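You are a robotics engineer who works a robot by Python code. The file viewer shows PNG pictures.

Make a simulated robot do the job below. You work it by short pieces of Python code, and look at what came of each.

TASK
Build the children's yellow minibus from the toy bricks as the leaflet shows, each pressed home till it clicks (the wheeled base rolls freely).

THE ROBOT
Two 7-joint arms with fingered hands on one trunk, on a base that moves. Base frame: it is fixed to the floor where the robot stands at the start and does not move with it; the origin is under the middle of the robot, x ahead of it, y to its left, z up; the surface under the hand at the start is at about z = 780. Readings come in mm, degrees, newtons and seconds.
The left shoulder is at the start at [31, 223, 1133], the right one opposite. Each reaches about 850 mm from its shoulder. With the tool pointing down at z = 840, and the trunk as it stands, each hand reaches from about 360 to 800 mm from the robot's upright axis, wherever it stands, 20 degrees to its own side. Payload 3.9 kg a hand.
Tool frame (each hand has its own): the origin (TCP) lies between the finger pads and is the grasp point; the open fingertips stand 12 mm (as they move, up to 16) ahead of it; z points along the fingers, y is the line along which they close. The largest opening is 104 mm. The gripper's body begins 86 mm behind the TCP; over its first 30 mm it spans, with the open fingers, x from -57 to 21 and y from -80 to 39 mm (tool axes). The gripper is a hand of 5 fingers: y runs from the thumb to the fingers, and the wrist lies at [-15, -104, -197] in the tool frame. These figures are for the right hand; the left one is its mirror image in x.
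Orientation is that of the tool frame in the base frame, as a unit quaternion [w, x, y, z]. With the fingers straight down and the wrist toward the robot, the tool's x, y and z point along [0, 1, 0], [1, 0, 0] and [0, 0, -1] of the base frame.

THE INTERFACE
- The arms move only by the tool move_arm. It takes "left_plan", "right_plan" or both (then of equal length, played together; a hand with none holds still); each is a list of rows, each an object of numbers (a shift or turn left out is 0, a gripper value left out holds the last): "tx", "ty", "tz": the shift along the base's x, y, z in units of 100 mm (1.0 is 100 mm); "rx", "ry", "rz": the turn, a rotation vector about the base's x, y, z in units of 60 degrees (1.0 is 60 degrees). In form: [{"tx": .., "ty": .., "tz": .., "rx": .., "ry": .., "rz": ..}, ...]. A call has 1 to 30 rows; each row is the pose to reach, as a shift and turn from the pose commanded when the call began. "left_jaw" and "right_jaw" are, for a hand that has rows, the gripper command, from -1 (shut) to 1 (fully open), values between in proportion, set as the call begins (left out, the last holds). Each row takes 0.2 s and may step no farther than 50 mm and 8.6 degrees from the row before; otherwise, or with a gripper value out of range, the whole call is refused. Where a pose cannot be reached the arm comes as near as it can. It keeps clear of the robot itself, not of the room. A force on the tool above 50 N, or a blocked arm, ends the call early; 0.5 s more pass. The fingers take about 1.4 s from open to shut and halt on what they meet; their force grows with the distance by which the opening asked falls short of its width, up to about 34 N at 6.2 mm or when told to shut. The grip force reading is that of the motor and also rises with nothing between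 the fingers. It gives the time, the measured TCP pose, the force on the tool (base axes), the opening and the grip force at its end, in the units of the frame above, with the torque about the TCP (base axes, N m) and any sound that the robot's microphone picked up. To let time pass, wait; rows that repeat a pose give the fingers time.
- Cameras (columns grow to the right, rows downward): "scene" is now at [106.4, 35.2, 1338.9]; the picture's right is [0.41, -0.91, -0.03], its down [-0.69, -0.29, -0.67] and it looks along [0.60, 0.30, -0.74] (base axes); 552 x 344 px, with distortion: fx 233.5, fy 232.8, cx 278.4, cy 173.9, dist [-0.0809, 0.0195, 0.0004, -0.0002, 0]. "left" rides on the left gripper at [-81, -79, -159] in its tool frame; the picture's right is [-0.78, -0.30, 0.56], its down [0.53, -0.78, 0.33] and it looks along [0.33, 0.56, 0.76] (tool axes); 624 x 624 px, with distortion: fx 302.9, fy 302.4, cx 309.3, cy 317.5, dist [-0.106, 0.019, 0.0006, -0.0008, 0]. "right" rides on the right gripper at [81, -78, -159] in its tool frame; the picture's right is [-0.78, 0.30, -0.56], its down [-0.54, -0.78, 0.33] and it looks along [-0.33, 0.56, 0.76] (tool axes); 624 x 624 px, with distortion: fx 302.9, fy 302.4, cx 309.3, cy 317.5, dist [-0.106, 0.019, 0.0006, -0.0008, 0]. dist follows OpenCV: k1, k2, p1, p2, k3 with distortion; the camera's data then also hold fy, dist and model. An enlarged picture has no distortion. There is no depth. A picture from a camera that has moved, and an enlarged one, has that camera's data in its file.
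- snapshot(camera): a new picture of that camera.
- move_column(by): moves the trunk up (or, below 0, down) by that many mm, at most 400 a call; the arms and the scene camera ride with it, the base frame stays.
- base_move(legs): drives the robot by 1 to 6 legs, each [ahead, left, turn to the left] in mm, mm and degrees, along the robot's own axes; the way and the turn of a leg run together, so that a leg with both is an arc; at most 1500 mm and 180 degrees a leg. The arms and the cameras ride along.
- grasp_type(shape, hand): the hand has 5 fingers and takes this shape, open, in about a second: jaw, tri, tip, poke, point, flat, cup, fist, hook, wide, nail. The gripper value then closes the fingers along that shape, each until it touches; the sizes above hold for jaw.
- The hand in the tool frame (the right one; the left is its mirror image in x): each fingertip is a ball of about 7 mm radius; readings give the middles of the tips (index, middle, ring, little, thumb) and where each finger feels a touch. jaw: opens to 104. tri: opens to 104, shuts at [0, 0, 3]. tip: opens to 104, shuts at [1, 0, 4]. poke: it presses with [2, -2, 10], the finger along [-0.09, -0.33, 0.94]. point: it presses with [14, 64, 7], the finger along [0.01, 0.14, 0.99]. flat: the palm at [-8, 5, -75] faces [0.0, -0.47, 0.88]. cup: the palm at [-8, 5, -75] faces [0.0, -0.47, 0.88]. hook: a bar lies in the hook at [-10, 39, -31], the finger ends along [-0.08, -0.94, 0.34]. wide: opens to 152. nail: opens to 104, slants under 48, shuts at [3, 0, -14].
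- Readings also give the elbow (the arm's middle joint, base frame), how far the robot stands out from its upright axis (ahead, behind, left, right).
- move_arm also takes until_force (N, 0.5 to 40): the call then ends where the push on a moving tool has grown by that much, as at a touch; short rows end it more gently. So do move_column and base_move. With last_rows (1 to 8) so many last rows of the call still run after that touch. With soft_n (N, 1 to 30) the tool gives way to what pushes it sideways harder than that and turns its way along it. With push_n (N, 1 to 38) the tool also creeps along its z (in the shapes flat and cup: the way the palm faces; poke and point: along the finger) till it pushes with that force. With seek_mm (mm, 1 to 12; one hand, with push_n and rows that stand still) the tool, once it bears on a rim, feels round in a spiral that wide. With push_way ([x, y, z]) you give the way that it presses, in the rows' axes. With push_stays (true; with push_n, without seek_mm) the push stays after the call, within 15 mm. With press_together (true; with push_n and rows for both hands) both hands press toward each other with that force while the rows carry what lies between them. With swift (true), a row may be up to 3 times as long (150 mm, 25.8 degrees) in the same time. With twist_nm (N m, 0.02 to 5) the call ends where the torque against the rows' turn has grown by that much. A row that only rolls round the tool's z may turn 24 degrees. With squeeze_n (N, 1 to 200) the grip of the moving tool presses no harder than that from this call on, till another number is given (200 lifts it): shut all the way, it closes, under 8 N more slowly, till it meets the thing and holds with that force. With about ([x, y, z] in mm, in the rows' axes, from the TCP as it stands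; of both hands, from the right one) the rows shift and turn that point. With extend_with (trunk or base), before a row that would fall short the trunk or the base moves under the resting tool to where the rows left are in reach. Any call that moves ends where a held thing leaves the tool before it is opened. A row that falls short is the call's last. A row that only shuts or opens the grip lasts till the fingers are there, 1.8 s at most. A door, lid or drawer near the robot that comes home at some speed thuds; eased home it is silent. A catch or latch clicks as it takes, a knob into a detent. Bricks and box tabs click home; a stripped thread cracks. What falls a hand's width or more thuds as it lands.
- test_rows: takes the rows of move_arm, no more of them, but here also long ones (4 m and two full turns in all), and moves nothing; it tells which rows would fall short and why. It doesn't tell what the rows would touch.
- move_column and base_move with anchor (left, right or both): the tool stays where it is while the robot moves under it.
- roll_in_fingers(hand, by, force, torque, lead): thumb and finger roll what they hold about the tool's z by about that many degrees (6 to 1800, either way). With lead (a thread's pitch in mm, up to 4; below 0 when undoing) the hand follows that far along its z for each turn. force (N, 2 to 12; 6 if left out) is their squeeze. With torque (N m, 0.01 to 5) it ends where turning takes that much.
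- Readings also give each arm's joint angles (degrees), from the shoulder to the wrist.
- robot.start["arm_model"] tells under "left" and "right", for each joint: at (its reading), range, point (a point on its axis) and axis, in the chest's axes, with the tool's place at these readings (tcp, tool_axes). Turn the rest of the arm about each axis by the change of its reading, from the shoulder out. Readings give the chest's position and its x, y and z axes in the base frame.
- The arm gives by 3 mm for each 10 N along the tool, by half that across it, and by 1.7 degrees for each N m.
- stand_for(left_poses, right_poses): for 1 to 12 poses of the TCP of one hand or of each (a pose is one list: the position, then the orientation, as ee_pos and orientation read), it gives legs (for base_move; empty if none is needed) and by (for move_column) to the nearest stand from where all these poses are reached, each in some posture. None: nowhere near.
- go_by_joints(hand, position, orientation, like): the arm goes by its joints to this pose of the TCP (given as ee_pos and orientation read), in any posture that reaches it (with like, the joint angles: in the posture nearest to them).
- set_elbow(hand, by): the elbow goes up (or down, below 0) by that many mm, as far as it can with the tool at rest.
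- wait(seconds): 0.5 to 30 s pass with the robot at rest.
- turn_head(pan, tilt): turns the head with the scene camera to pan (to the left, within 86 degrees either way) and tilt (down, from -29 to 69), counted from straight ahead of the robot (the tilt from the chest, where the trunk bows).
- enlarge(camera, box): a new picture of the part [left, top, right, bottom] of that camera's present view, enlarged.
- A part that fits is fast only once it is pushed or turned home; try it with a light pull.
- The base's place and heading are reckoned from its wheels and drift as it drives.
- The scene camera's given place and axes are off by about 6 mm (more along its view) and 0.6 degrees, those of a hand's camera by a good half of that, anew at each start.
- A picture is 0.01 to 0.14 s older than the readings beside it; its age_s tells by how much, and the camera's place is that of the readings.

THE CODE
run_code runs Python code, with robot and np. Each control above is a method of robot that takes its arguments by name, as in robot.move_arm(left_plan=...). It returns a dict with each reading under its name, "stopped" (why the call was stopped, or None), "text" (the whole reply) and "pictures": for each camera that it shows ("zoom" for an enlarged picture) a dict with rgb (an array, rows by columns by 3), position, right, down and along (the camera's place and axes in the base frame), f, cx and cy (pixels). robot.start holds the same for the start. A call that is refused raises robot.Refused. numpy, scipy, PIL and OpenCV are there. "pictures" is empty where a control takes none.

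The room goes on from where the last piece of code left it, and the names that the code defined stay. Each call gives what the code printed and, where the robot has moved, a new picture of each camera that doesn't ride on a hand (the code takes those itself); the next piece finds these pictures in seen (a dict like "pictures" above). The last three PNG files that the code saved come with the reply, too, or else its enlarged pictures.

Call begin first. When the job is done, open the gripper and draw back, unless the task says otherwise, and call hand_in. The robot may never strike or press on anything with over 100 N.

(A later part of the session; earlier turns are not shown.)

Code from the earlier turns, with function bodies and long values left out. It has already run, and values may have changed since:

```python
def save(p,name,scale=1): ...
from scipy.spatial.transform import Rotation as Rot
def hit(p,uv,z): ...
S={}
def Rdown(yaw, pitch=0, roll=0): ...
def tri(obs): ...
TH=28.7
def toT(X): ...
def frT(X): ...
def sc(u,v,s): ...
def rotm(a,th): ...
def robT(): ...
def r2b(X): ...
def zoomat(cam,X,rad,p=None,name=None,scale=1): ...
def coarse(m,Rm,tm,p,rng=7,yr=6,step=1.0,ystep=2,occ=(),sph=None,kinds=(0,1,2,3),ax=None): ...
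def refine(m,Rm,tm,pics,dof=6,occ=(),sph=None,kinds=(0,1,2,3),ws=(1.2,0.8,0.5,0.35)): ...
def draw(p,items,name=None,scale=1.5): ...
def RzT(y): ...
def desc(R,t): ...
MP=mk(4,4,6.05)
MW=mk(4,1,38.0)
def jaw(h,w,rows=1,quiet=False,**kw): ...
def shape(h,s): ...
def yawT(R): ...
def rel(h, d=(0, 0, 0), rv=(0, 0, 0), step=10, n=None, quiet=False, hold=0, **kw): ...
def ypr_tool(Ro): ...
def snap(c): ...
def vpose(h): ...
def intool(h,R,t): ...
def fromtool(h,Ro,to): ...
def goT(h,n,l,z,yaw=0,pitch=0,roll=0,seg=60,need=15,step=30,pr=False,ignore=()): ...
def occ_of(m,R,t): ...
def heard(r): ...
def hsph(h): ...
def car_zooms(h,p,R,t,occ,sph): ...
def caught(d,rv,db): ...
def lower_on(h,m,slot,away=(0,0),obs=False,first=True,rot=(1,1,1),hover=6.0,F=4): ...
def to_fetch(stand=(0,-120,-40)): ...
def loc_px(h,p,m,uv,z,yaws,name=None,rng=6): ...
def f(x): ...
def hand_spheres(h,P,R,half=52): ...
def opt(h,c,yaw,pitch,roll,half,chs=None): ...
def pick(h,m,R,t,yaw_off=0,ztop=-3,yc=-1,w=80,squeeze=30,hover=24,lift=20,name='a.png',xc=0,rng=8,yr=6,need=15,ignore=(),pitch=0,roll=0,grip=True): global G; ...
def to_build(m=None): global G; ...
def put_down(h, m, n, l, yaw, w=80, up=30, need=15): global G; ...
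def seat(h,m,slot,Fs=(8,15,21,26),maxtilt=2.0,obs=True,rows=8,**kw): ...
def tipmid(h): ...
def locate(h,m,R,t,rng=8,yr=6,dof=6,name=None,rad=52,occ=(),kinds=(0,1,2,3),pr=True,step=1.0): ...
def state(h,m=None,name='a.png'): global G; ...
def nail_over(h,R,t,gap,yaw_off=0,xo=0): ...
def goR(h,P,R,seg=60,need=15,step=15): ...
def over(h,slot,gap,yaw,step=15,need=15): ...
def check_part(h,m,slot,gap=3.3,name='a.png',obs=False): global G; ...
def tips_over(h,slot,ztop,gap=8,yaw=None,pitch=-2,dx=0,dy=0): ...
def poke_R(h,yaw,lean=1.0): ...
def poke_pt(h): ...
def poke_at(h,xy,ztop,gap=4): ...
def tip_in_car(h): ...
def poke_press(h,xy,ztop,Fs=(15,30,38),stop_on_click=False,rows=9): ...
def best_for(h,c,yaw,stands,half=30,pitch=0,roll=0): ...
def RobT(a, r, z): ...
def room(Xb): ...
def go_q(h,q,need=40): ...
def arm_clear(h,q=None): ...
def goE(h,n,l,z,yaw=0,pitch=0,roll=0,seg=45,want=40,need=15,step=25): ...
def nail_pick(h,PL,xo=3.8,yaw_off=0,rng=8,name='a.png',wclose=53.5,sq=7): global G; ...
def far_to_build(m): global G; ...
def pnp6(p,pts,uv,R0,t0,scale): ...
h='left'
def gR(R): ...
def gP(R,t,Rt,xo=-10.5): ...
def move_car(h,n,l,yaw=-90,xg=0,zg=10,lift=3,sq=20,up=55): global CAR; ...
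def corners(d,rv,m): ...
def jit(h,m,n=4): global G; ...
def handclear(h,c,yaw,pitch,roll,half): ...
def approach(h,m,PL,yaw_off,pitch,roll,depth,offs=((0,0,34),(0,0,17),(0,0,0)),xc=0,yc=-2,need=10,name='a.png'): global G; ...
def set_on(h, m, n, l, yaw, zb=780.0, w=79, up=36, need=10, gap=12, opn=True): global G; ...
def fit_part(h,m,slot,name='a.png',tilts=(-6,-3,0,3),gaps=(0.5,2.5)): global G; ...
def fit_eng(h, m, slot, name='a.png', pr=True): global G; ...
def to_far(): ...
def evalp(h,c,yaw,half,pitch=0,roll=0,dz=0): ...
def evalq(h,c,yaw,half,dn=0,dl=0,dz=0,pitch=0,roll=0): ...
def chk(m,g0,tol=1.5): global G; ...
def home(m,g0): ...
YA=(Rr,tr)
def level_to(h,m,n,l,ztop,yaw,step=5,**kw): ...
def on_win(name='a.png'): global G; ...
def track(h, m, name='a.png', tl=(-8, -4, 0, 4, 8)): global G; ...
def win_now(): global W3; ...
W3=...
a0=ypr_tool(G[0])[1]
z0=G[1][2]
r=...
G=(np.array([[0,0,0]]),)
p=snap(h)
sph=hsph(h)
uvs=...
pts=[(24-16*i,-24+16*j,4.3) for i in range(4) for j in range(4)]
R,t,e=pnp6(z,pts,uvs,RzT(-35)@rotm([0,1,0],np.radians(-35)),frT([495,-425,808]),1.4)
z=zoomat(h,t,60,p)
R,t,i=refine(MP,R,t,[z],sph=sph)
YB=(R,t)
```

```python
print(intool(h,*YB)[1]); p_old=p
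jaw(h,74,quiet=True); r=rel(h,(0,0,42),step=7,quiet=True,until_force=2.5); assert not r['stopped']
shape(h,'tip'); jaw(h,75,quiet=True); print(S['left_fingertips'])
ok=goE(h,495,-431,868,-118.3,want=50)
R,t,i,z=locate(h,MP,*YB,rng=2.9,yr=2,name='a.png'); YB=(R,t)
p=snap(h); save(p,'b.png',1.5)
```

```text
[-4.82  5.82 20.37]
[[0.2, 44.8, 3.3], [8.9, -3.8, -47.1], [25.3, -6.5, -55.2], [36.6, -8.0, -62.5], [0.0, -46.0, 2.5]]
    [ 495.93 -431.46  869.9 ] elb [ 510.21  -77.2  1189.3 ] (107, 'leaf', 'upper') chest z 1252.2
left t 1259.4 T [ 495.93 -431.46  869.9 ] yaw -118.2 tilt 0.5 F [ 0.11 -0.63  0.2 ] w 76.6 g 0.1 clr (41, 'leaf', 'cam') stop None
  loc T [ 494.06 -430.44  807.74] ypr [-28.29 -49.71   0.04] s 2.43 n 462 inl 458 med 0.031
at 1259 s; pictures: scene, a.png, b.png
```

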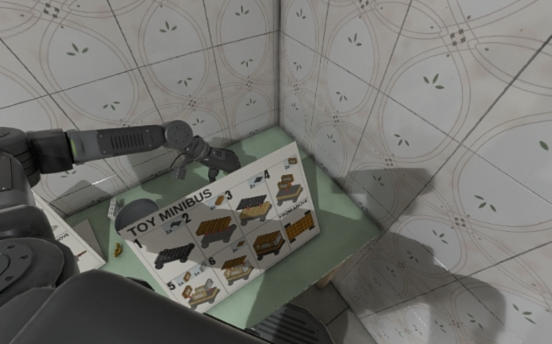

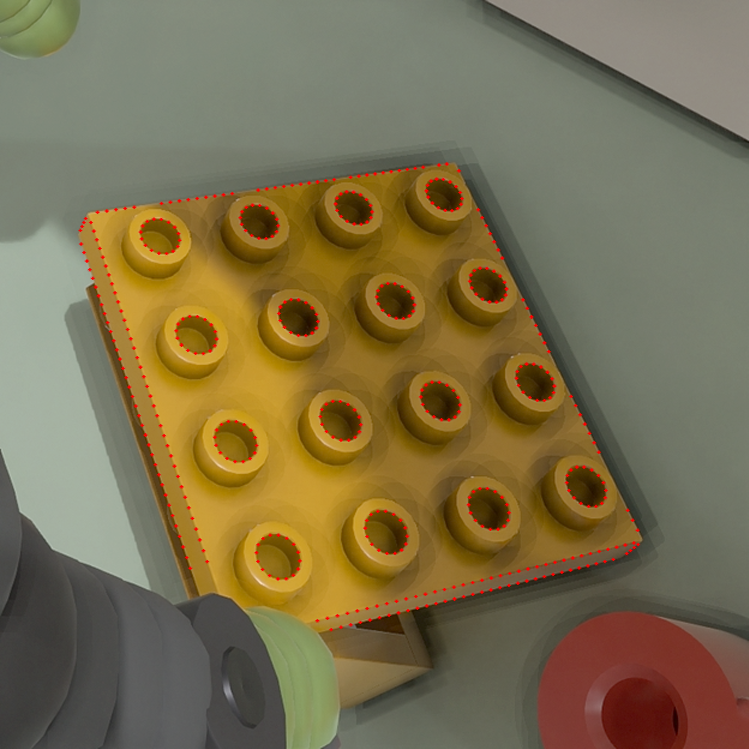

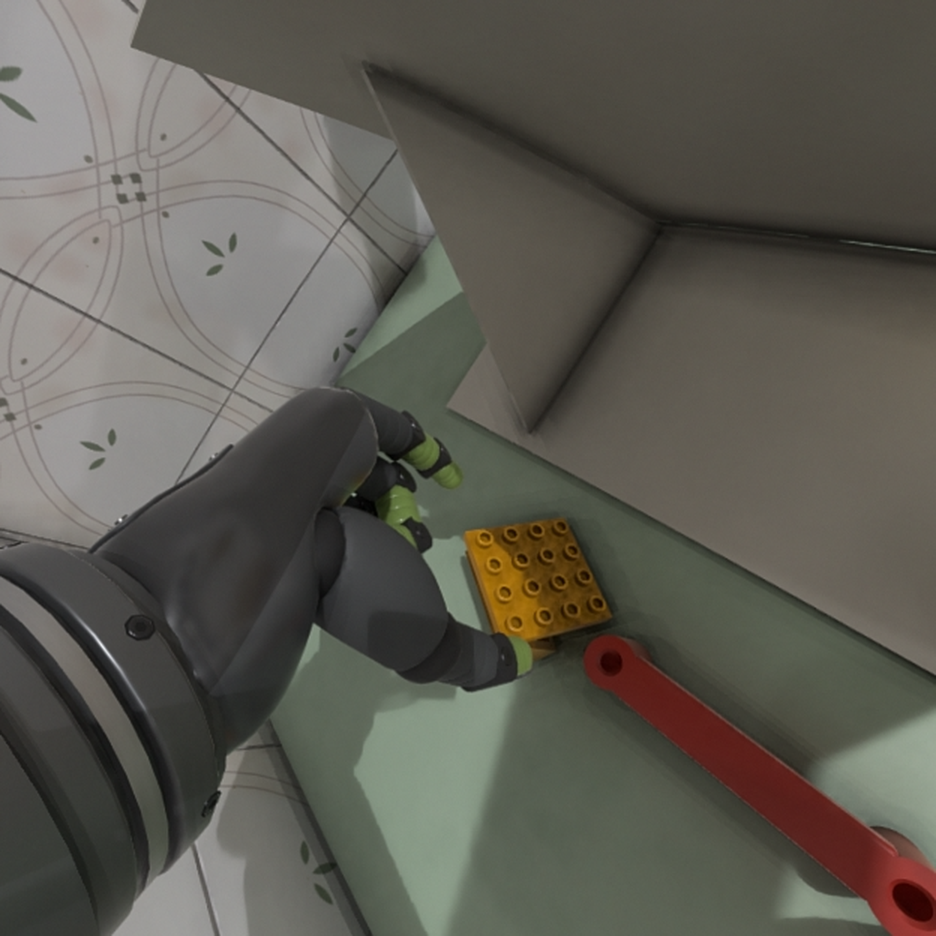

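```python
try: print('boss',toT(tri([(p_old,sc(588,635,1.5)),(p,sc(610,661,1.5))])[0]))
except Exception as e: print(e)
for zz in (800,806,812): print(toT(hit(p,sc(610,661,1.5),zz)),toT(hit(p_old,sc(588,635,1.5),zz)),toT(hit(p,sc(585,661,1.5),zz)))
R,t=YB; cg=t+R@[3,0,-3.2]; Rt=Rdown(yawT(R)-90+TH); print('thumb at',toT(cg+Rt@[0,-45,0]),'finger at',toT(cg+Rt@[0,45,0]))
def tip_to(h,m,PL,pt,yaw_off,offs,zt=3.2,yc=-0.8):
    global G
    R,t=PL
    for o in offs:
        Rt=Rdown(yawT(R)+yaw_off+TH); P=t+R@pt-Rt@[0,yc,zt]+frT(o); Pn,Rn=vpose(h)
        r=rel(h,toT(P-Pn),toT(Rot.from_matrix(Rt@Rn.T).as_rotvec(degrees=True)),step=6,quiet=True,until_force=2)
        R,t,i,z=locate(h,m,R,t,rng=2.4,yr=2,name='a.png'); G=intool(h,R,t); print('   grip point in tool',G[1]+G[0]@pt,arm_clear(h),S.get(h+'_touch'))
        if r['stopped'] or i['inl']<150: return None
    return R,t
PL=tip_to(h,MP,YB,np.array([3,0,-3.2]),-90,((0,0,36),(0,0,14),(0,0,0)))
```

```text
boss [ 501.85 -369.48  827.07]
[ 506.96 -376.96  800.  ] [ 503.41 -375.51  800.  ] [ 514.91 -386.66  800.  ]
[ 505.86 -375.5   806.  ] [ 503.04 -373.97  806.  ] [ 513.6  -384.95  806.  ]
[ 504.76 -374.05  812.  ] [ 502.67 -372.43  812.  ] [ 512.29 -383.25  812.  ]
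thumb at [ 519.25 -392.89  807.96] finger at [ 476.59 -472.14  807.96]
  loc T [ 492.63 -429.5   806.99] ypr [-28.44 -49.66   0.13] s 3.02 n 455 inl 447 med 0.04
   grip point in tool [-0.19 -1.87 39.54] (99, 'leaf', 'upper') None
  loc T [ 492.19 -431.03  807.29] ypr [-28.38 -49.68  -0.12] s 3.08 n 406 inl 386 med 0.049
   grip point in tool [-0.61  0.19 16.81] (93, 'leaf', 'upper') None
  loc T [ 492.31 -429.83  808.02] ypr [-28.3  -49.71  -0.16] s 3.05 n 362 inl 331 med 0.057
   grip point in tool [-0.14 -0.85  3.93] (88, 'leaf', 'upper') None
at 1263 s; pictures: scene, a.png
```

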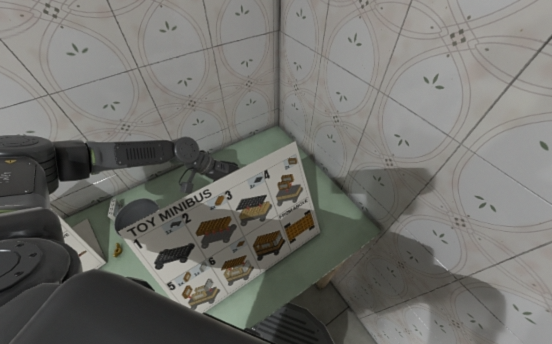

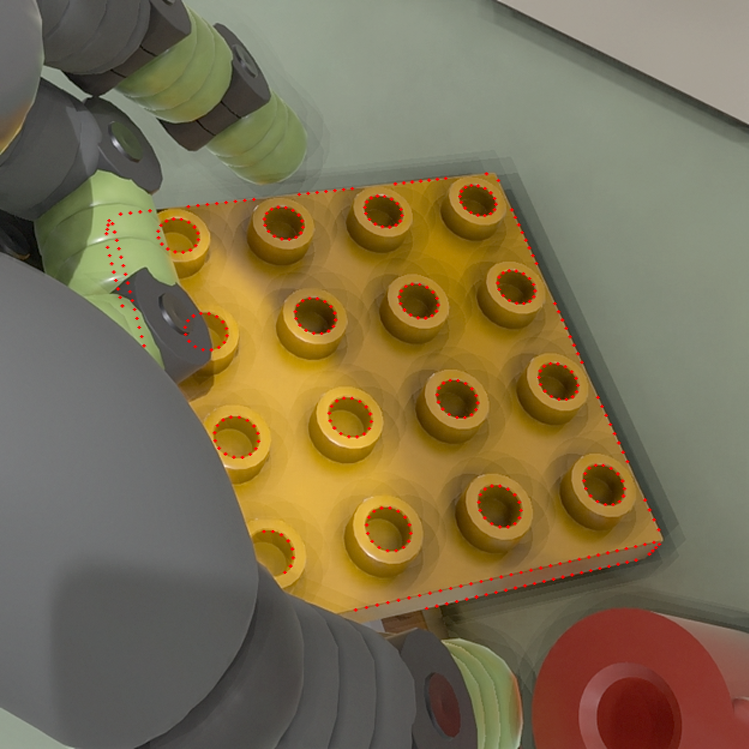

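```python
def trk(h,m,name='a.png',tl=(-6,-3,0,3,6)):
    global G
    p=snap(h); sph=hsph(h); Pn,Rn=vpose(h); R0,t0=fromtool(h,*G); z=zoomat(h,t0,55,p); best=None; piv=Pn+Rn@[0,0,3.5]
    for a in tl:
        dR=rotm(Rn[:,1],np.radians(a)); R1=dR@R0; t1=piv+dR@(t0-piv)
        R1,t1,_=coarse(m,R1,t1,z,rng=2.4,yr=2,sph=sph,step=0.8); R1,t1,i=refine(m,R1,t1,[z],sph=sph); s=(np.abs(i['res'])<0.1).sum()
        if best is None or s>best[0]: best=(s,R1,t1,i)
    s,R1,t1,i=best; G=intool(h,R1,t1); draw(z,[(m,R1,t1,(),sph)],name,1.3)
    tc=S.get(h+'_touch'); cs=[np.round(G[0].T@(np.array(c)-G[1]),1).tolist() for c in tc if c] if tc else None
    print('  ',desc(R1,t1),'tool',G[1],ypr_tool(G[0]),i['inl'],i['n'],'| w',S[h+'_grip_width'],'g',S[h+'_gripper_force'],'contacts on part',cs)
    return R1,t1
jaw(h,0,squeeze_n=10,rows=3,quiet=True); PL=trk(h,MP)
r=rel(h,(-3,1.5,5),step=2,quiet=True,hold=1); PL=trk(h,MP)
```

```text
T [ 492.91 -429.06  808.17] ypr [-28.22 -49.97  -0.33] tool [-4.44 -1.81  3.92] [ 90.03 -49.8   -0.15] 319 339 | w 58.7 g 9.9 contacts on part [[2.9, -32.8, -2.9], [3.9, 31.7, -2.5]]
   T [ 490.08 -426.95  812.48] ypr [-28.5  -50.41  -0.1 ] tool [-4.4  -1.84  3.86] [ 89.84 -50.14  -0.02] 316 330 | w 58.7 g 10.2 contacts on part [[2.1, -32.9, -3.2], [3.6, 30.8, -2.9]]
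at 1266 s; pictures: scene, a.png
```

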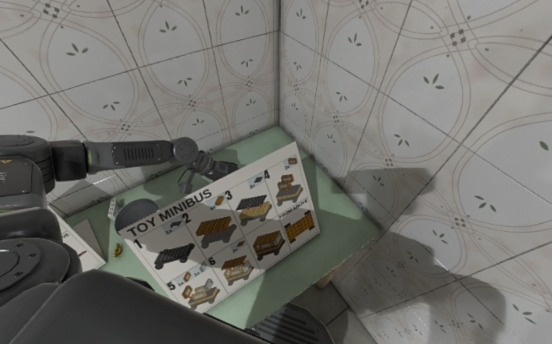

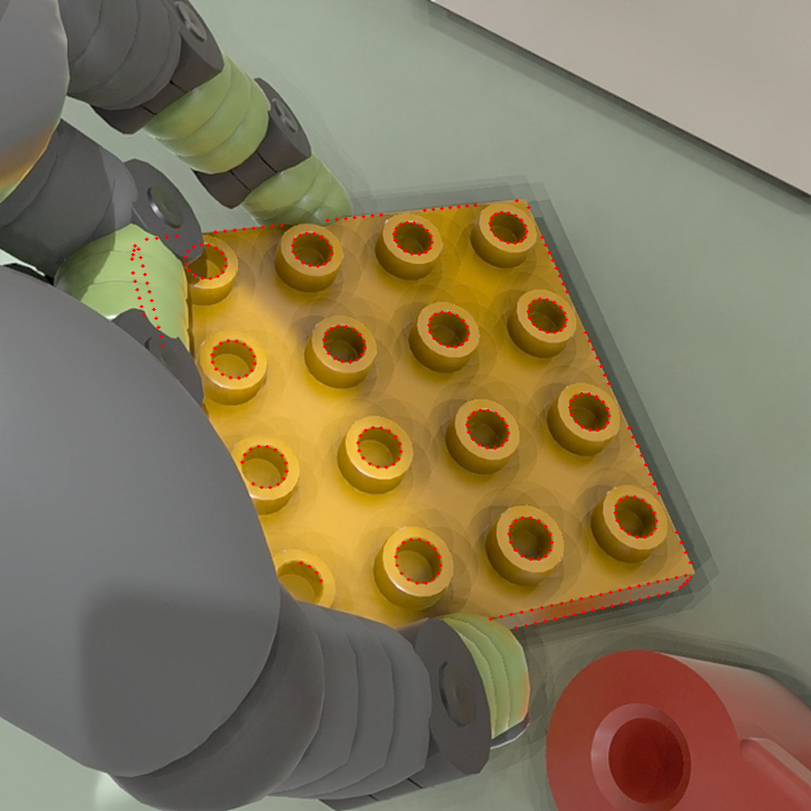

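```python
def chk(m,g0,tol=1.5):
    trk('left',m,tl=(-3,0,3)); ok=np.abs(G[1]-g0).max()<tol and not S['stopped']
    if not ok: print('CHECK FAILED')
    return ok
r=rel(h,(0,0,50),step=6,quiet=True,until_force=3); assert not r['stopped']
jaw(h,0,squeeze_n=14,rows=2,quiet=True); trk(h,MP); g0=G[1].copy()
ok=goE(h,560,-470,880,-105,step=12) and chk(MP,g0)
occ=[occ_of(MP,*fromtool(h,*G))]
Rr,tr,i,z=locate(h,MW,*W3,rng=2.9,yr=4,occ=occ,name='b.png')
ok=ok and goE(h,565,-510,1000,-70,step=18) and chk(MP,g0) and goE(h,540,-510,1160,-55,step=20) and chk(MP,g0)
o=robT(); c=toT(r2b([430,200,1180]))
ok=ok and goT(h,*c,o[2],step=20) and chk(MP,g0); print(ok)
```

```text
T [ 489.58 -427.56  861.41] ypr [-29.04 -49.88   0.83] tool [-4.86 -1.63  4.03] [ 89.8  -50.01   0.28] 318 336 | w 58.7 g 13.5 contacts on part [[2.8, -32.7, -2.0], [3.7, 31.5, -3.9]]
    [ 525.91 -450.84  873.7 ] elb [ 515.73  -91.28 1192.1 ] (104, 'leaf', 'upper') chest z 1250.9
    [ 560.14 -468.9   880.  ] elb [ 518.57 -106.29 1189.5 ] (101, 'leaf', 'upper') chest z 1250.9
left t 1271.5 T [ 560.14 -468.9   880.  ] yaw -104.9 tilt 0.4 F [ 1.08 -0.94  0.  ] w 58.2 g 13.9 clr (69, 'wall', 'wrist') stop None
   >> left_touch: [[0.0, 30.6, 3.9], -, -, -, [-1.8, -33.7, 2.9]]
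   T [ 557.07 -466.6   873.88] ypr [-14.74 -50.32  -0.04] tool [-4.8  -1.92  4.03] [ 90.38 -50.07  -0.29] 322 337 | w 58.2 g 13.9 contacts on part [[3.0, -32.5, -3.6], [2.9, 31.8, -1.6]]
  loc T [ 516.2  -439.71  816.54] ypr [61.64  0.07 -0.1 ] s 2.07 n 286 inl 275 med 0.032
    [ 560.77 -483.15  919.8 ] elb [ 521.03  -99.08 1208.  ] (114, 'leaf', 'upper') chest z 1250.9
    [ 564.82 -495.75  961.  ] elb [ 522.39  -99.72 1226.7 ] (124, 'leaf', 'upper') chest z 1251.1
    [ 563.67 -510.96 1001.  ] elb [ 522.31 -110.27 1233.2 ] (129, 'leaf', 'upper') chest z 1251.1
left t 1274.5 T [ 563.67 -510.96 1001.  ] yaw -70.0 tilt 0.2 F [-0.47 -0.65 -0.3 ] w 56.9 g 14.1 clr (94, 'leaf', 'cam') stop None
   >> left_touch: [[0.0, 31.1, 3.4], -, -, -, [0.2, -33.2, 3.3]]
   T [ 559.33 -511.88  996.54] ypr [ 19.42 -50.21   0.07] tool [-4.5  -1.76  3.99] [ 89.4  -50.24   0.29] 313 333 | w 56.9 g 14.1 contacts on part [[3.6, -32.8, -3.2], [3.3, 31.5, -3.1]]
    [ 558.45 -510.5  1040.2 ] elb [ 523.08 -105.34 1246.9 ] (139, 'leaf', 'upper') chest z 1251.2
    [ 552.54 -508.4  1079.8 ] elb [ 525.03 -109.26 1257.7 ] (144, 'leaf', 'upper') chest z 1251.2
    [ 546.15 -511.74 1118.4 ] elb [ 520.43 -116.42 1273.6 ] (149, 'leaf', 'upper') chest z 1251.2
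    [ 540.47 -510.23 1160.1 ] elb [ 522.77 -123.18 1290.2 ] (157, 'leaf', 'upper') chest z 1251.0
left t 1278.5 T [ 540.47 -510.23 1160.1 ] yaw -54.9 tilt 0.2 F [-0.58 -0.02  0.5 ] w 56.9 g 14.3 clr (132, 'wall', 'finger') stop None
   >> left_touch: [[-0.5, 29.9, 4.1], -, -, -, [-2.2, -33.6, 2.1]]
   T [ 534.98 -511.01 1157.17] ypr [ 36.03 -49.68   0.04] tool [-5.38 -1.8   3.9 ] [ 91.12 -49.73   0.08] 313 337 | w 56.9 g 14.3 contacts on part [[2.6, -31.8, -3.3], [3.8, 31.7, -1.8]]
left t 1280.9 T [ 423.99 -505.17 1179.6 ] yaw -53.5 tilt 0.2 F [ 0.3  -0.28 -0.7 ] w 56.9 g 13.9 clr (112, 'leaf', 'thumb') stop None
   >> left_touch: [[0.0, 29.7, 3.6], -, -, -, [-0.1, -32.9, 2.6]]
   T [ 421.34 -507.35 1174.85] ypr [ 36.11 -50.44   0.35] tool [-4.67 -1.93  3.89] [ 89.65 -50.26   0.24] 311 336 | w 56.9 g 13.9 contacts on part [[3.3, -31.6, -3.4], [3.8, 31.0, -2.7]]
True
at 1281 s; pictures: scene, b.png, a.png
```

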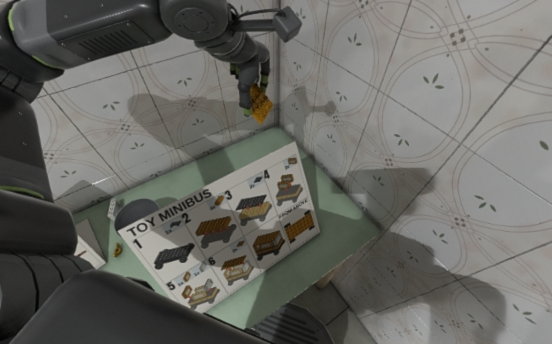

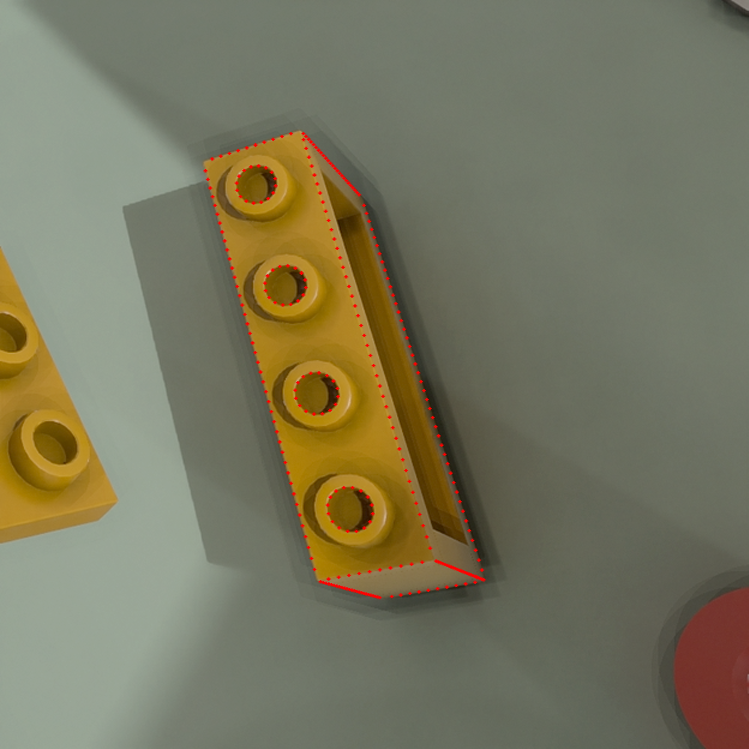

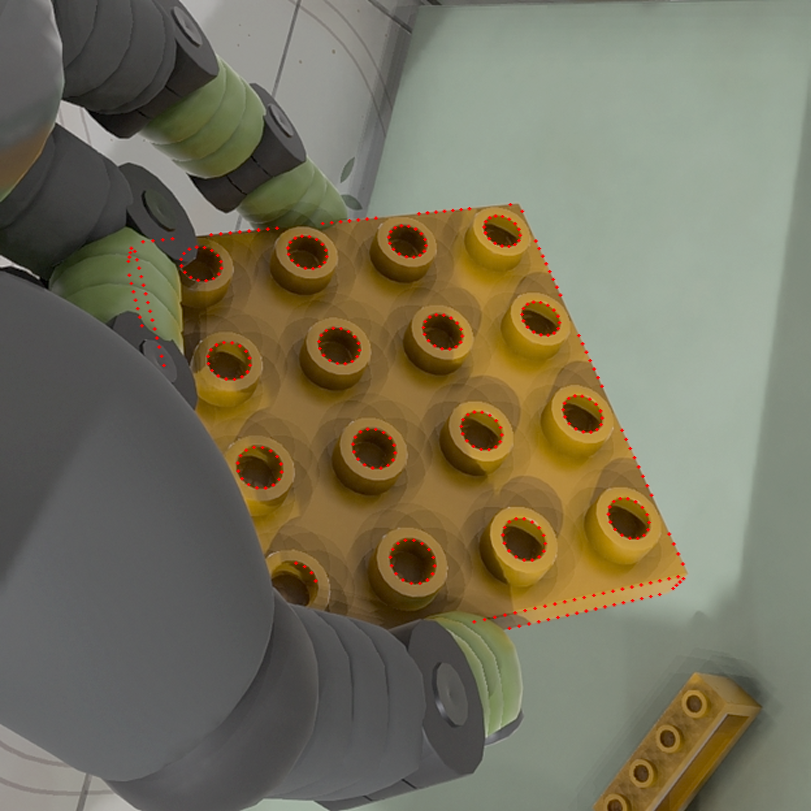

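```python
W3=(RzT(61.6),np.r_[tr[:2],818.4])
ok=home(MP,g0); print(ok)
if ok:
    ok=goT(h,185,190,960,0,step=20) and goT(h,195,230,850,0,step=15) and chk(MP,g0)
save(snap(h),'b.png',1.5)
```

```text
sim {'left': (112, 'leaf', 'thumb'), 'right': (105, 'rwall', 'cam')}
drive [[-344.9, 3.6, 0.0], [0.0, 0.0, 53.9]] -> [-190.4    -2.93   -0.1 ] stop None out [479.0, 323.0, 549.0, 511.0]
   T [ 235.16  191.82 1174.23] ypr [ 89.9  -50.48   0.41] tool [-4.58 -1.91  3.77] [ 89.65 -50.39   0.14] 321 338 | w 56.7 g 14.2 contacts on part [[2.5, -32.4, -3.4], [3.5, 31.3, -3.3]]
  sim {'left': (135, 'mill', 'finger'), 'right': (207, 'rwall', 'cam')}
drive [[-49.6, 12.8, 0.0]] -> [-237.05    8.48    0.1 ] stop None out [477.0, 324.0, 550.0, 510.0]
   T [ 186.89  204.85 1175.38] ypr [ 89.86 -50.61   0.38] tool [-4.59 -1.91  3.79] [ 89.64 -50.41   0.14] 324 337 | w 56.7 g 13.4 contacts on part [[2.5, -31.8, -3.6], [2.8, 31.0, -2.3]]
left t 1292.2 T [ 186.43  101.89 1121.1 ] yaw -0.0 tilt 0.2 F [ 0.11 -0.63 -0.6 ] w 56.7 g 13.8 clr (123, 'mill', 'finger') stop None
   >> left_touch: [[0.4, 30.6, 3.6], -, -, -, [-0.4, -33.0, 2.9]]
left t 1294.1 T [ 185.7   101.38 1011.9 ] yaw -0.2 tilt 0.1 F [-0.24  0.81 -0.3 ] w 56.7 g 14.3 clr (78, 'mill', 'finger') stop None
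   >> left_touch: [[0.4, 29.9, 4.5], -, -, -, [-1.2, -33.0, 3.3]]
   T [ 184.16   96.21 1007.29] ypr [ 90.   -50.46   0.21] tool [-4.92 -1.93  3.71] [ 90.1  -50.23   0.2 ] 322 336 | w 56.7 g 14.3 contacts on part [[2.8, -31.9, -4.4], [2.7, 31.1, -2.8]]
True
left t 1296.3 T [183.48 190.83 958.3 ] yaw -0.1 tilt 0.3 F [-0.19 -0.35  0.6 ] w 56.7 g 14.2 clr (36, 'mill', 'finger') stop None
   >> left_touch: [[-0.3, 30.5, 4.0], -, -, -, [0.0, -33.3, 2.7]]
left t 1298.8 T [195.65 227.84 850.5 ] yaw -0.1 tilt 0.2 F [-0.19 -0.35 -0.8 ] w 56.7 g 13.8 clr (55, 'mill', 'hand') stop None
   >> left_touch: [[0.0, 30.2, 3.9], -, -, -, [-0.4, -33.1, 2.8]]
   T [194.11 223.25 846.08] ypr [ 89.51 -50.36   0.08] tool [-4.57 -1.83  3.87] [ 89.6  -50.64   0.11] 319 338 | w 56.7 g 13.8 contacts on part [[3.0, -32.0, -3.7], [3.3, 31.3, -2.4]]
at 1299 s; pictures: scene, a.png, b.png
```

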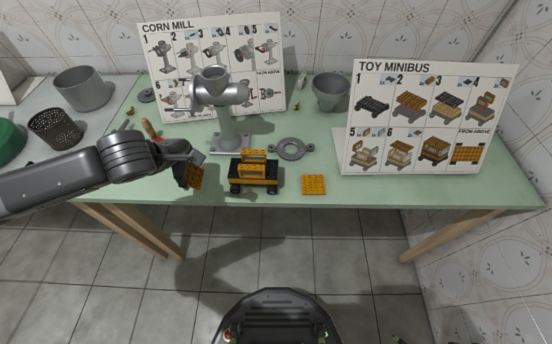

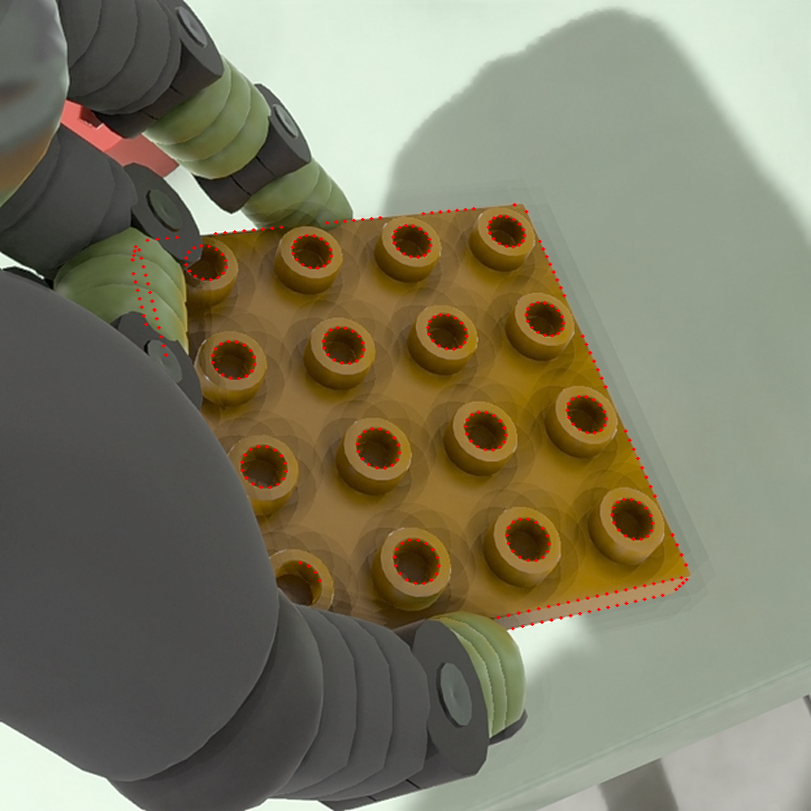

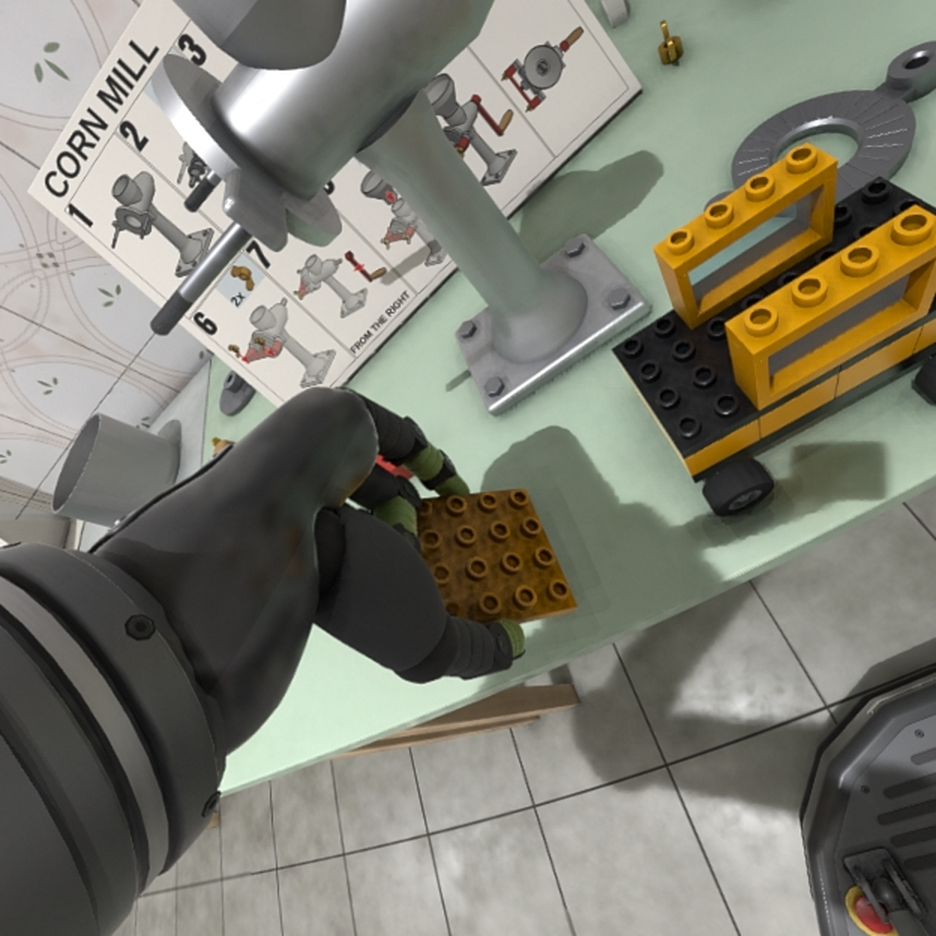

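```python
jaw(h,0,squeeze_n=9,rows=2,quiet=True)
r=rel(h,(4,0,-33),step=6,quiet=True,until_force=3); trk(h,MP); print(toT(S['left_ee_pos']))
for k in range(5):
    zt=toT(vpose(h)[0])[2]; dz=min(6,zt-793.0)
    if dz<0.8 or r['stopped']: break
    r=rel(h,(0,dz*0.55,-dz),step=1.2,quiet=True,until_force=4); print(toT(r['left_force'])); trk(h,MP,tl=(-15,-10,-5,0,5,10,15))
```

```text
T [198.48 224.5  814.8 ] ypr [ 90.08 -50.22   0.7 ] tool [-4.58 -1.37  3.66] [ 90.1  -50.49   0.73] 315 334 | w 57.1 g 9.1 contacts on part [[2.2, -32.3, -2.8], [3.0, 32.0, -3.5]]
[199.16 227.17 817.6 ]
[-0.08  0.27  0.6 ]
   T [200.07 228.35 808.77] ypr [ 89.2  -50.26   0.06] tool [-4.81 -1.48  3.91] [ 89.01 -50.51   0.2 ] 312 340 | w 59.1 g 9.1 contacts on part [[3.6, -31.9, -2.8], [4.0, 31.9, -3.0]]
[0.2  0.57 0.7 ]
   T [198.08 230.92 803.33] ypr [ 90.59 -37.49  -0.02] tool [-4.69 -1.38  2.73] [ 90.64 -37.81  -0.03] 310 336 | w 58.4 g 8.7 contacts on part [[1.9, -32.8, -2.6], [2.6, 31.4, -3.6]]
[-0.18 -0.13  0.3 ]
   T [197.85 234.87 799.66] ypr [ 90.7  -26.64   0.14] tool [-4.15 -1.41  1.66] [ 90.8  -26.91   0.12] 297 320 | w 58.4 g 8.7 contacts on part [[1.1, -32.8, -4.4], [4.2, 31.6, -3.6]]
[-0.08  0.27 -0.8 ]
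   T [197.55 237.9  794.62] ypr [ 90.41 -15.43   0.25] tool [-3.6  -1.38  0.52] [ 90.38 -15.78   0.17] 283 312 | w 58.3 g 8.9 contacts on part [[1.9, -32.1, -4.2], [3.5, 29.9, -3.2]]
[0.59 0.25 1.1 ]
   T [198.48 238.71 791.33] ypr [ 89.92 -11.43   0.02] tool [-3.02 -1.33  0.4 ] [ 90.08 -11.75   0.01] 262 275 | w 58.3 g 8.9 contacts on part [[2.2, -32.9, -4.3], [3.1, 31.2, -3.4]]
at 1309 s; pictures: scene, a.png
```

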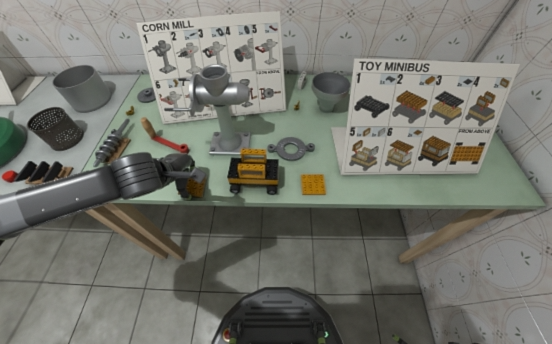

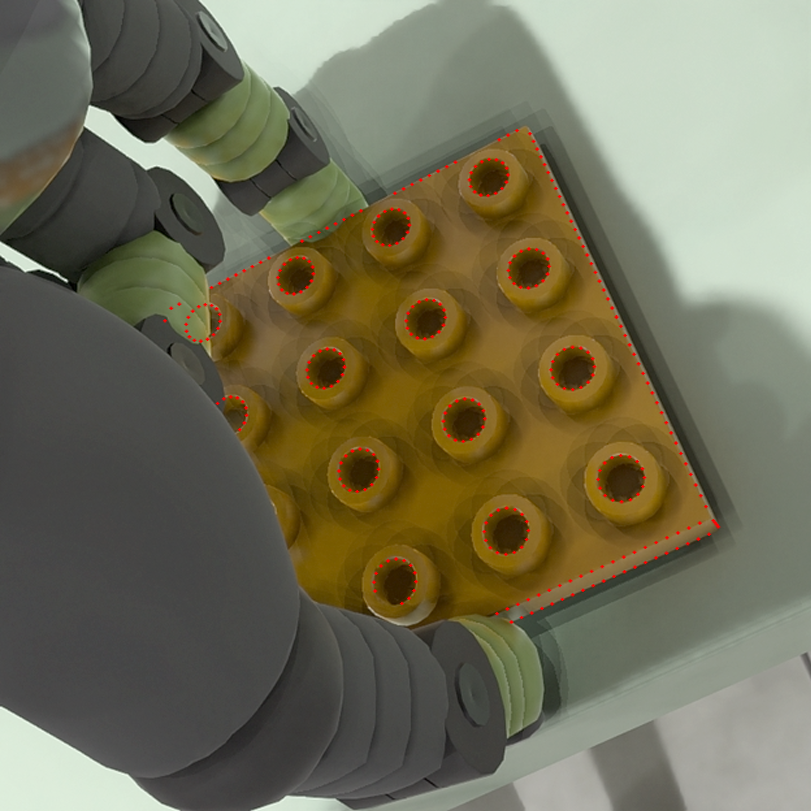

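```python
jaw(h,0,squeeze_n=13,rows=2,quiet=True); rel(h,(0,0,15),step=5,quiet=True); trk(h,MP); g0=G[1].copy()
ok=goT(h,180,215,915,0,step=15) and chk(MP,g0) and goT(h,185,-40,915,0,step=20) and chk(MP,g0) and goT(h,165,-75,860,0,0,-8,step=15) and chk(MP,g0); assert ok
occ=[occ_of(MP,*fromtool(h,*G))]
Rr,tr,i,z=locate(h,MP,*YA,rng=2.9,yr=2,occ=occ,name='b.png')
```

```text
T [198.08 238.35 804.58] ypr [ 89.4  -26.65   0.42] tool [-4.33 -1.42  1.68] [ 89.52 -26.82   0.49] 310 328 | w 57.9 g 13.6 contacts on part [[3.1, -32.8, -4.7], [3.4, 31.8, -3.7]]
left t 1313.6 T [179.21 216.54 914.6 ] yaw 0.4 tilt 0.3 F [-0.41 -0.12  0.6 ] w 57.8 g 13.3 clr (47, 'mill', 'finger') stop None
   >> left_touch: [[-0.4, 30.6, 4.7], -, -, -, [0.5, -33.2, 2.3]]
   T [178.16 211.32 911.37] ypr [ 90.75 -27.37  -0.01] tool [-4.47 -1.18  1.96] [ 90.21 -27.15   0.18] 317 335 | w 57.8 g 13.3 contacts on part [[2.3, -31.8, -4.1], [4.4, 32.0, -2.7]]
left t 1319.5 T [183.06 -41.51 914.  ] yaw 0.1 tilt 0.2 F [ 0.41 -0.91 -0.3 ] w 57.8 g 12.8 clr (124, 'leaf', 'finger') stop None
   >> left_touch: [[0.3, 30.7, 3.9], -, -, -, [0.1, -31.8, 2.6]]
   T [183.41 -44.26 911.9 ] ypr [ 89.49 -27.75   0.07] tool [-4.1  -1.11  2.01] [ 89.46 -27.66   0.13] 308 328 | w 57.8 g 12.8 contacts on part [[3.3, -31.8, -3.8], [3.2, 30.7, -2.4]]
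left t 1321.5 T [163.95 -75.16 860.7 ] yaw 0.0 tilt 8.0 F [-1.32  0.5   0.  ] w 56.7 g 13.3 clr (94, 'leaf', 'finger') stop None
   >> left_touch: [[0.0, 30.5, 3.4], -, -, -, [-0.7, -32.4, 2.3]]
   T [164.12 -79.09 859.32] ypr [ 90.7  -18.94  -0.02] tool [-4.29 -1.29  1.78] [ 90.88 -27.05  -0.12] 279 311 | w 56.7 g 13.3 contacts on part [[2.6, -31.8, -3.2], [3.4, 31.1, -2.3]]
  loc T [205.91 -90.57 783.88] ypr [90.38  4.65 -0.17] s 2.96 n 143 inl 126 med 0.039
at 1322 s; pictures: scene, a.png, b.png
```

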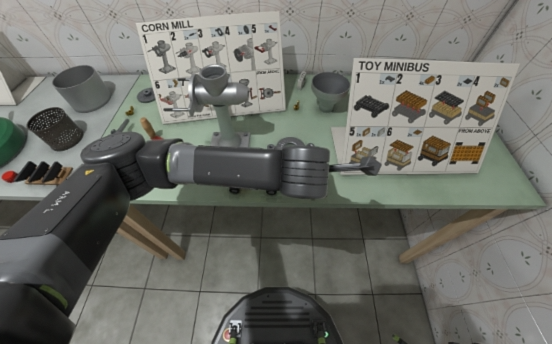

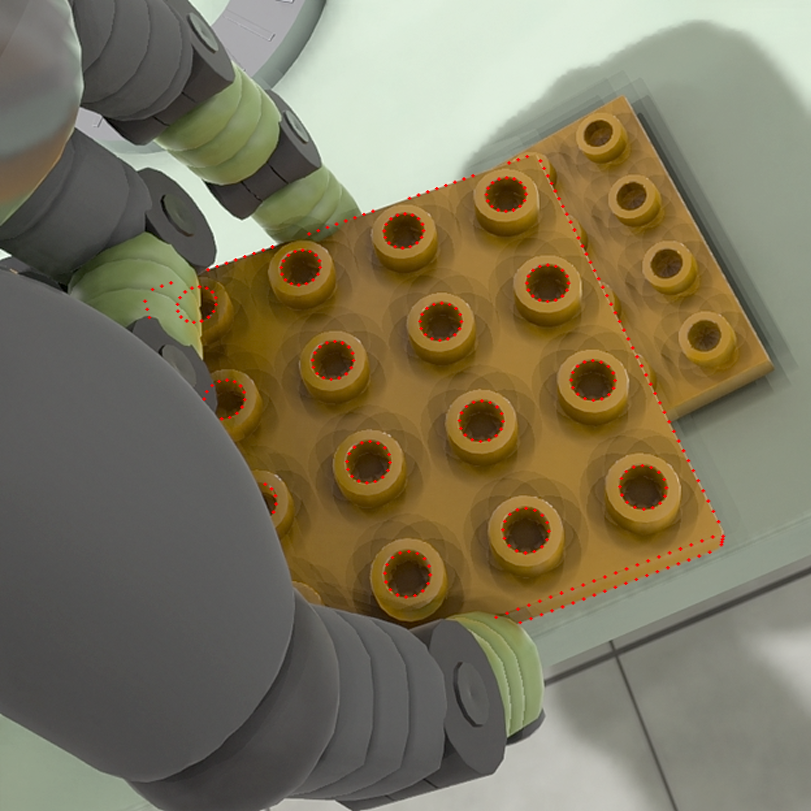

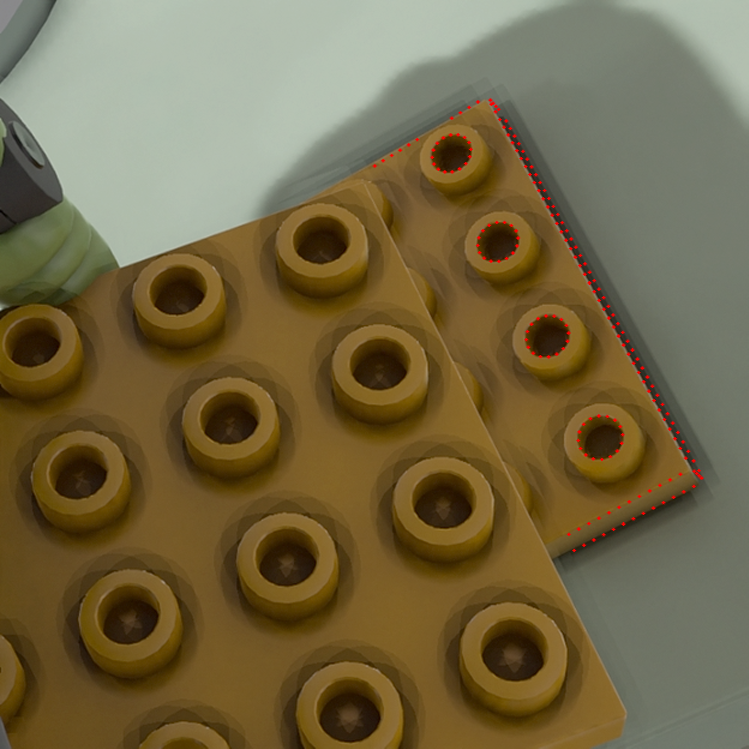

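```python
ok=goT(h,207,-80,830,0,0,-14,step=12); trk(h,MP); Rw,tw=fromtool(h,*G); c=toT(tw)
r=rel(h,(206.8-c[0],-84.5-c[1],808-c[2]),step=6,quiet=True,until_force=3); trk(h,MP); assert not r['stopped']
jaw(h,0,squeeze_n=9,rows=2,quiet=True)
r=rel(h,(0,0,-16),step=1,quiet=True,until_force=2); PL=trk(h,MP,tl=(-15,-10,-5,0,5,10,15))
```

```text
left t 1323.1 T [207.8  -78.77 829.4 ] yaw -0.2 tilt 14.1 F [ 0.28 -0.95  0.1 ] w 56.7 g 13.1 clr (64, 'leaf', 'finger') stop None
   >> left_touch: [[0.1, 31.0, 4.1], -, -, -, [-0.1, -32.5, 2.9]]
   T [205.39 -83.99 828.37] ypr [ 90.31 -13.32   0.01] tool [-4.15 -1.48  1.44] [ 90.5  -27.44   0.15] 297 325 | w 56.7 g 13.1 contacts on part [[2.3, -32.5, -4.1], [3.2, 31.0, -3.4]]
   T [207.53 -83.92 808.92] ypr [ 90.23 -13.22  -0.07] tool [-4.1  -1.45  1.55] [ 90.41 -27.29   0.12] 302 321 | w 56.7 g 13.0 contacts on part [[2.5, -32.6, -4.6], [2.9, 31.4, -3.8]]
left t 1328.9 T [208.33 -79.06 795.  ] yaw -0.1 tilt 14.1 F [-0.83 -0.69  1.4 ] w 56.8 g 8.9 clr (60, 'leaf', 'finger') stop stopped in row 16 (left hand): the force on the tool changed by as much as was asked; the commanded pose now lies on the row's line, as far along as the tool got
   >> left_touch: [[-0.4, 31.4, 3.1], -, -, -, [-0.2, -33.9, 3.3]]
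   T [206.33 -82.12 796.56] ypr [90.16  0.36  0.17] tool [-3.62 -1.89 -0.49] [ 90.37 -13.72   0.43] 273 308 | w 56.8 g 8.9 contacts on part [[2.1, -33.3, -4.0], [2.6, 32.0, -4.8]]
at 1329 s; pictures: scene, a.png
```

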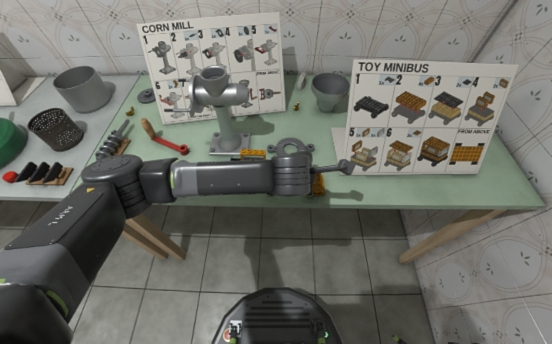

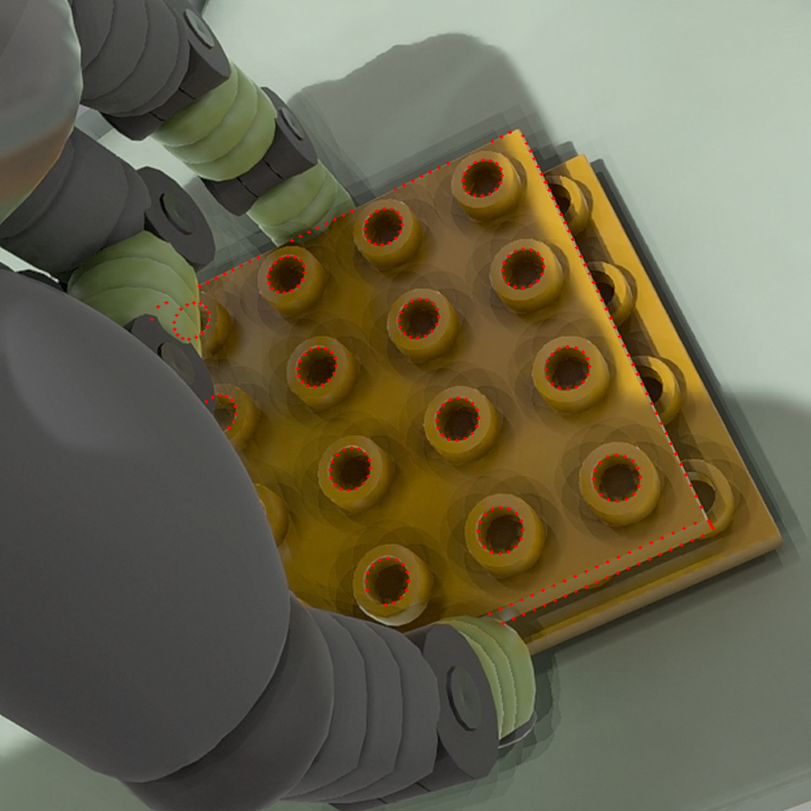

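```python
r=jaw(h,76,quiet=True); print(heard(r)); rel(h,(0,0,40),step=8,quiet=True)
Rr,tr,i,z=locate(h,MP,RzT(yawT(PL[0])),PL[1],rng=2.9,yr=2,name='c.png'); YB=(Rr,tr)
ok=goT(h,190,-70,950,0,step=25); shape(h,'tri'); jaw(h,79,quiet=True); assert ok
ok=to_far(); assert ok
ok=goT(h,560,-480,1130,-60,step=25); assert ok
ok=goE(h,560,-480,1040,-90) and goE(h,528,-445,900,-118,want=50); assert ok
Rr,tr,i,z=locate(h,MW,*W3,rng=8,name='a.png'); W3=(Rr,tr)
save(snap(h),'b.png',1.5)
```

```text
[]
  loc T [205.46 -82.59 796.46] ypr [90.19  0.15 -0.03] s 3.26 n 395 inl 353 med 0.036
left t 1334.1 T [188.66 -68.97 947.2 ] yaw -0.1 tilt 0.2 F [-0.53 -0.96 -0.4 ] w 74.4 g 0.1 clr (105, 'leaf', 'finger') stop None
left t 1339.8 T [176.89 118.4  945.7 ] yaw -0.0 tilt 0.5 F [ 0.08 -0.27  0.  ] w 79.6 g 0.2 clr (71, 'mill', 'finger') stop None
left t 1342.9 T [ 190.18  209.74 1070.5 ] yaw 0.1 tilt 0.2 F [-0.15 -0.49  0.3 ] w 79.6 g 0.0 clr (77, 'mill', 'finger') stop None
left t 1344.8 T [ 192.62  208.97 1177.5 ] yaw -0.0 tilt 0.3 F [-0.08  0.27  0.1 ] w 79.6 g 0.1 clr (152, 'mill', 'finger') stop None
  sim {'left': (132, 'mill', 'finger'), 'right': (213, 'rwall', 'cam')}
drive [[66.8, -8.6, 0.0]] -> [-167.76   -0.73    0.1 ] stop None out [500.0, 322.0, 536.0, 511.0]
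  sim {'left': (110, 'leaf', 'thumb'), 'right': (142, 'rwall', 'cam')}
drive [[0.0, 0.0, -55.1], [310.2, -0.2, 0.0]] -> [  10.47 -254.49  -54.9 ] stop None out [501.0, 322.0, 536.0, 511.0]
left t 1352.8 T [ 420.84 -487.6  1177.4 ] yaw -54.7 tilt 0.3 F [0.14 0.26 0.8 ] w 79.6 g 0.2 clr (110, 'leaf', 'thumb') stop None
left t 1356.3 T [ 557.   -478.81 1129.9 ] yaw -59.9 tilt 0.0 F [-0.3   0.28  0.  ] w 79.6 g 0.1 clr (109, 'leaf', 'upper') stop None
    [ 559.28 -480.05 1083.5 ] elb [ 518.66  -90.49 1184.1 ] (104, 'leaf', 'upper') chest z 1253.0
    [ 558.96 -480.   1040.5 ] elb [ 515.15  -86.29 1171.9 ] (96, 'leaf', 'upper') chest z 1253.1
left t 1358.4 T [ 558.96 -480.   1040.5 ] yaw -89.9 tilt 0.3 F [ 0.53 -0.29  0.3 ] w 79.6 g 0.0 clr (93, 'wall', 'wrist') stop None
    [ 549.3  -470.37 1004.7 ] elb [ 507.14  -76.77 1166.8 ] (95, 'leaf', 'upper') chest z 1253.3
    [ 546.42 -461.05  971.9 ] elb [ 505.64  -73.67 1155.3 ] (89, 'leaf', 'upper') chest z 1253.3
    [ 534.12 -454.99  934.4 ] elb [ 501.6   -72.94 1142.4 ] (81, 'leaf', 'upper') chest z 1253.3
    [ 528.68 -444.72  899.6 ] elb [ 496.87  -73.66 1127.8 ] (73, 'leaf', 'upper') chest z 1253.3
left t 1362.0 T [ 528.68 -444.72  899.6 ] yaw -117.8 tilt 0.3 F [-0.14 -0.26  0.2 ] w 79.6 g 0.0 clr (69, 'leaf', 'cam') stop None
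  loc T [ 515.74 -434.57  817.55] ypr [61.88 -0.11 -0.01] s 2.45 n 289 inl 248 med 0.051
at 1362 s; pictures: scene, c.png, a.png, b.png
```

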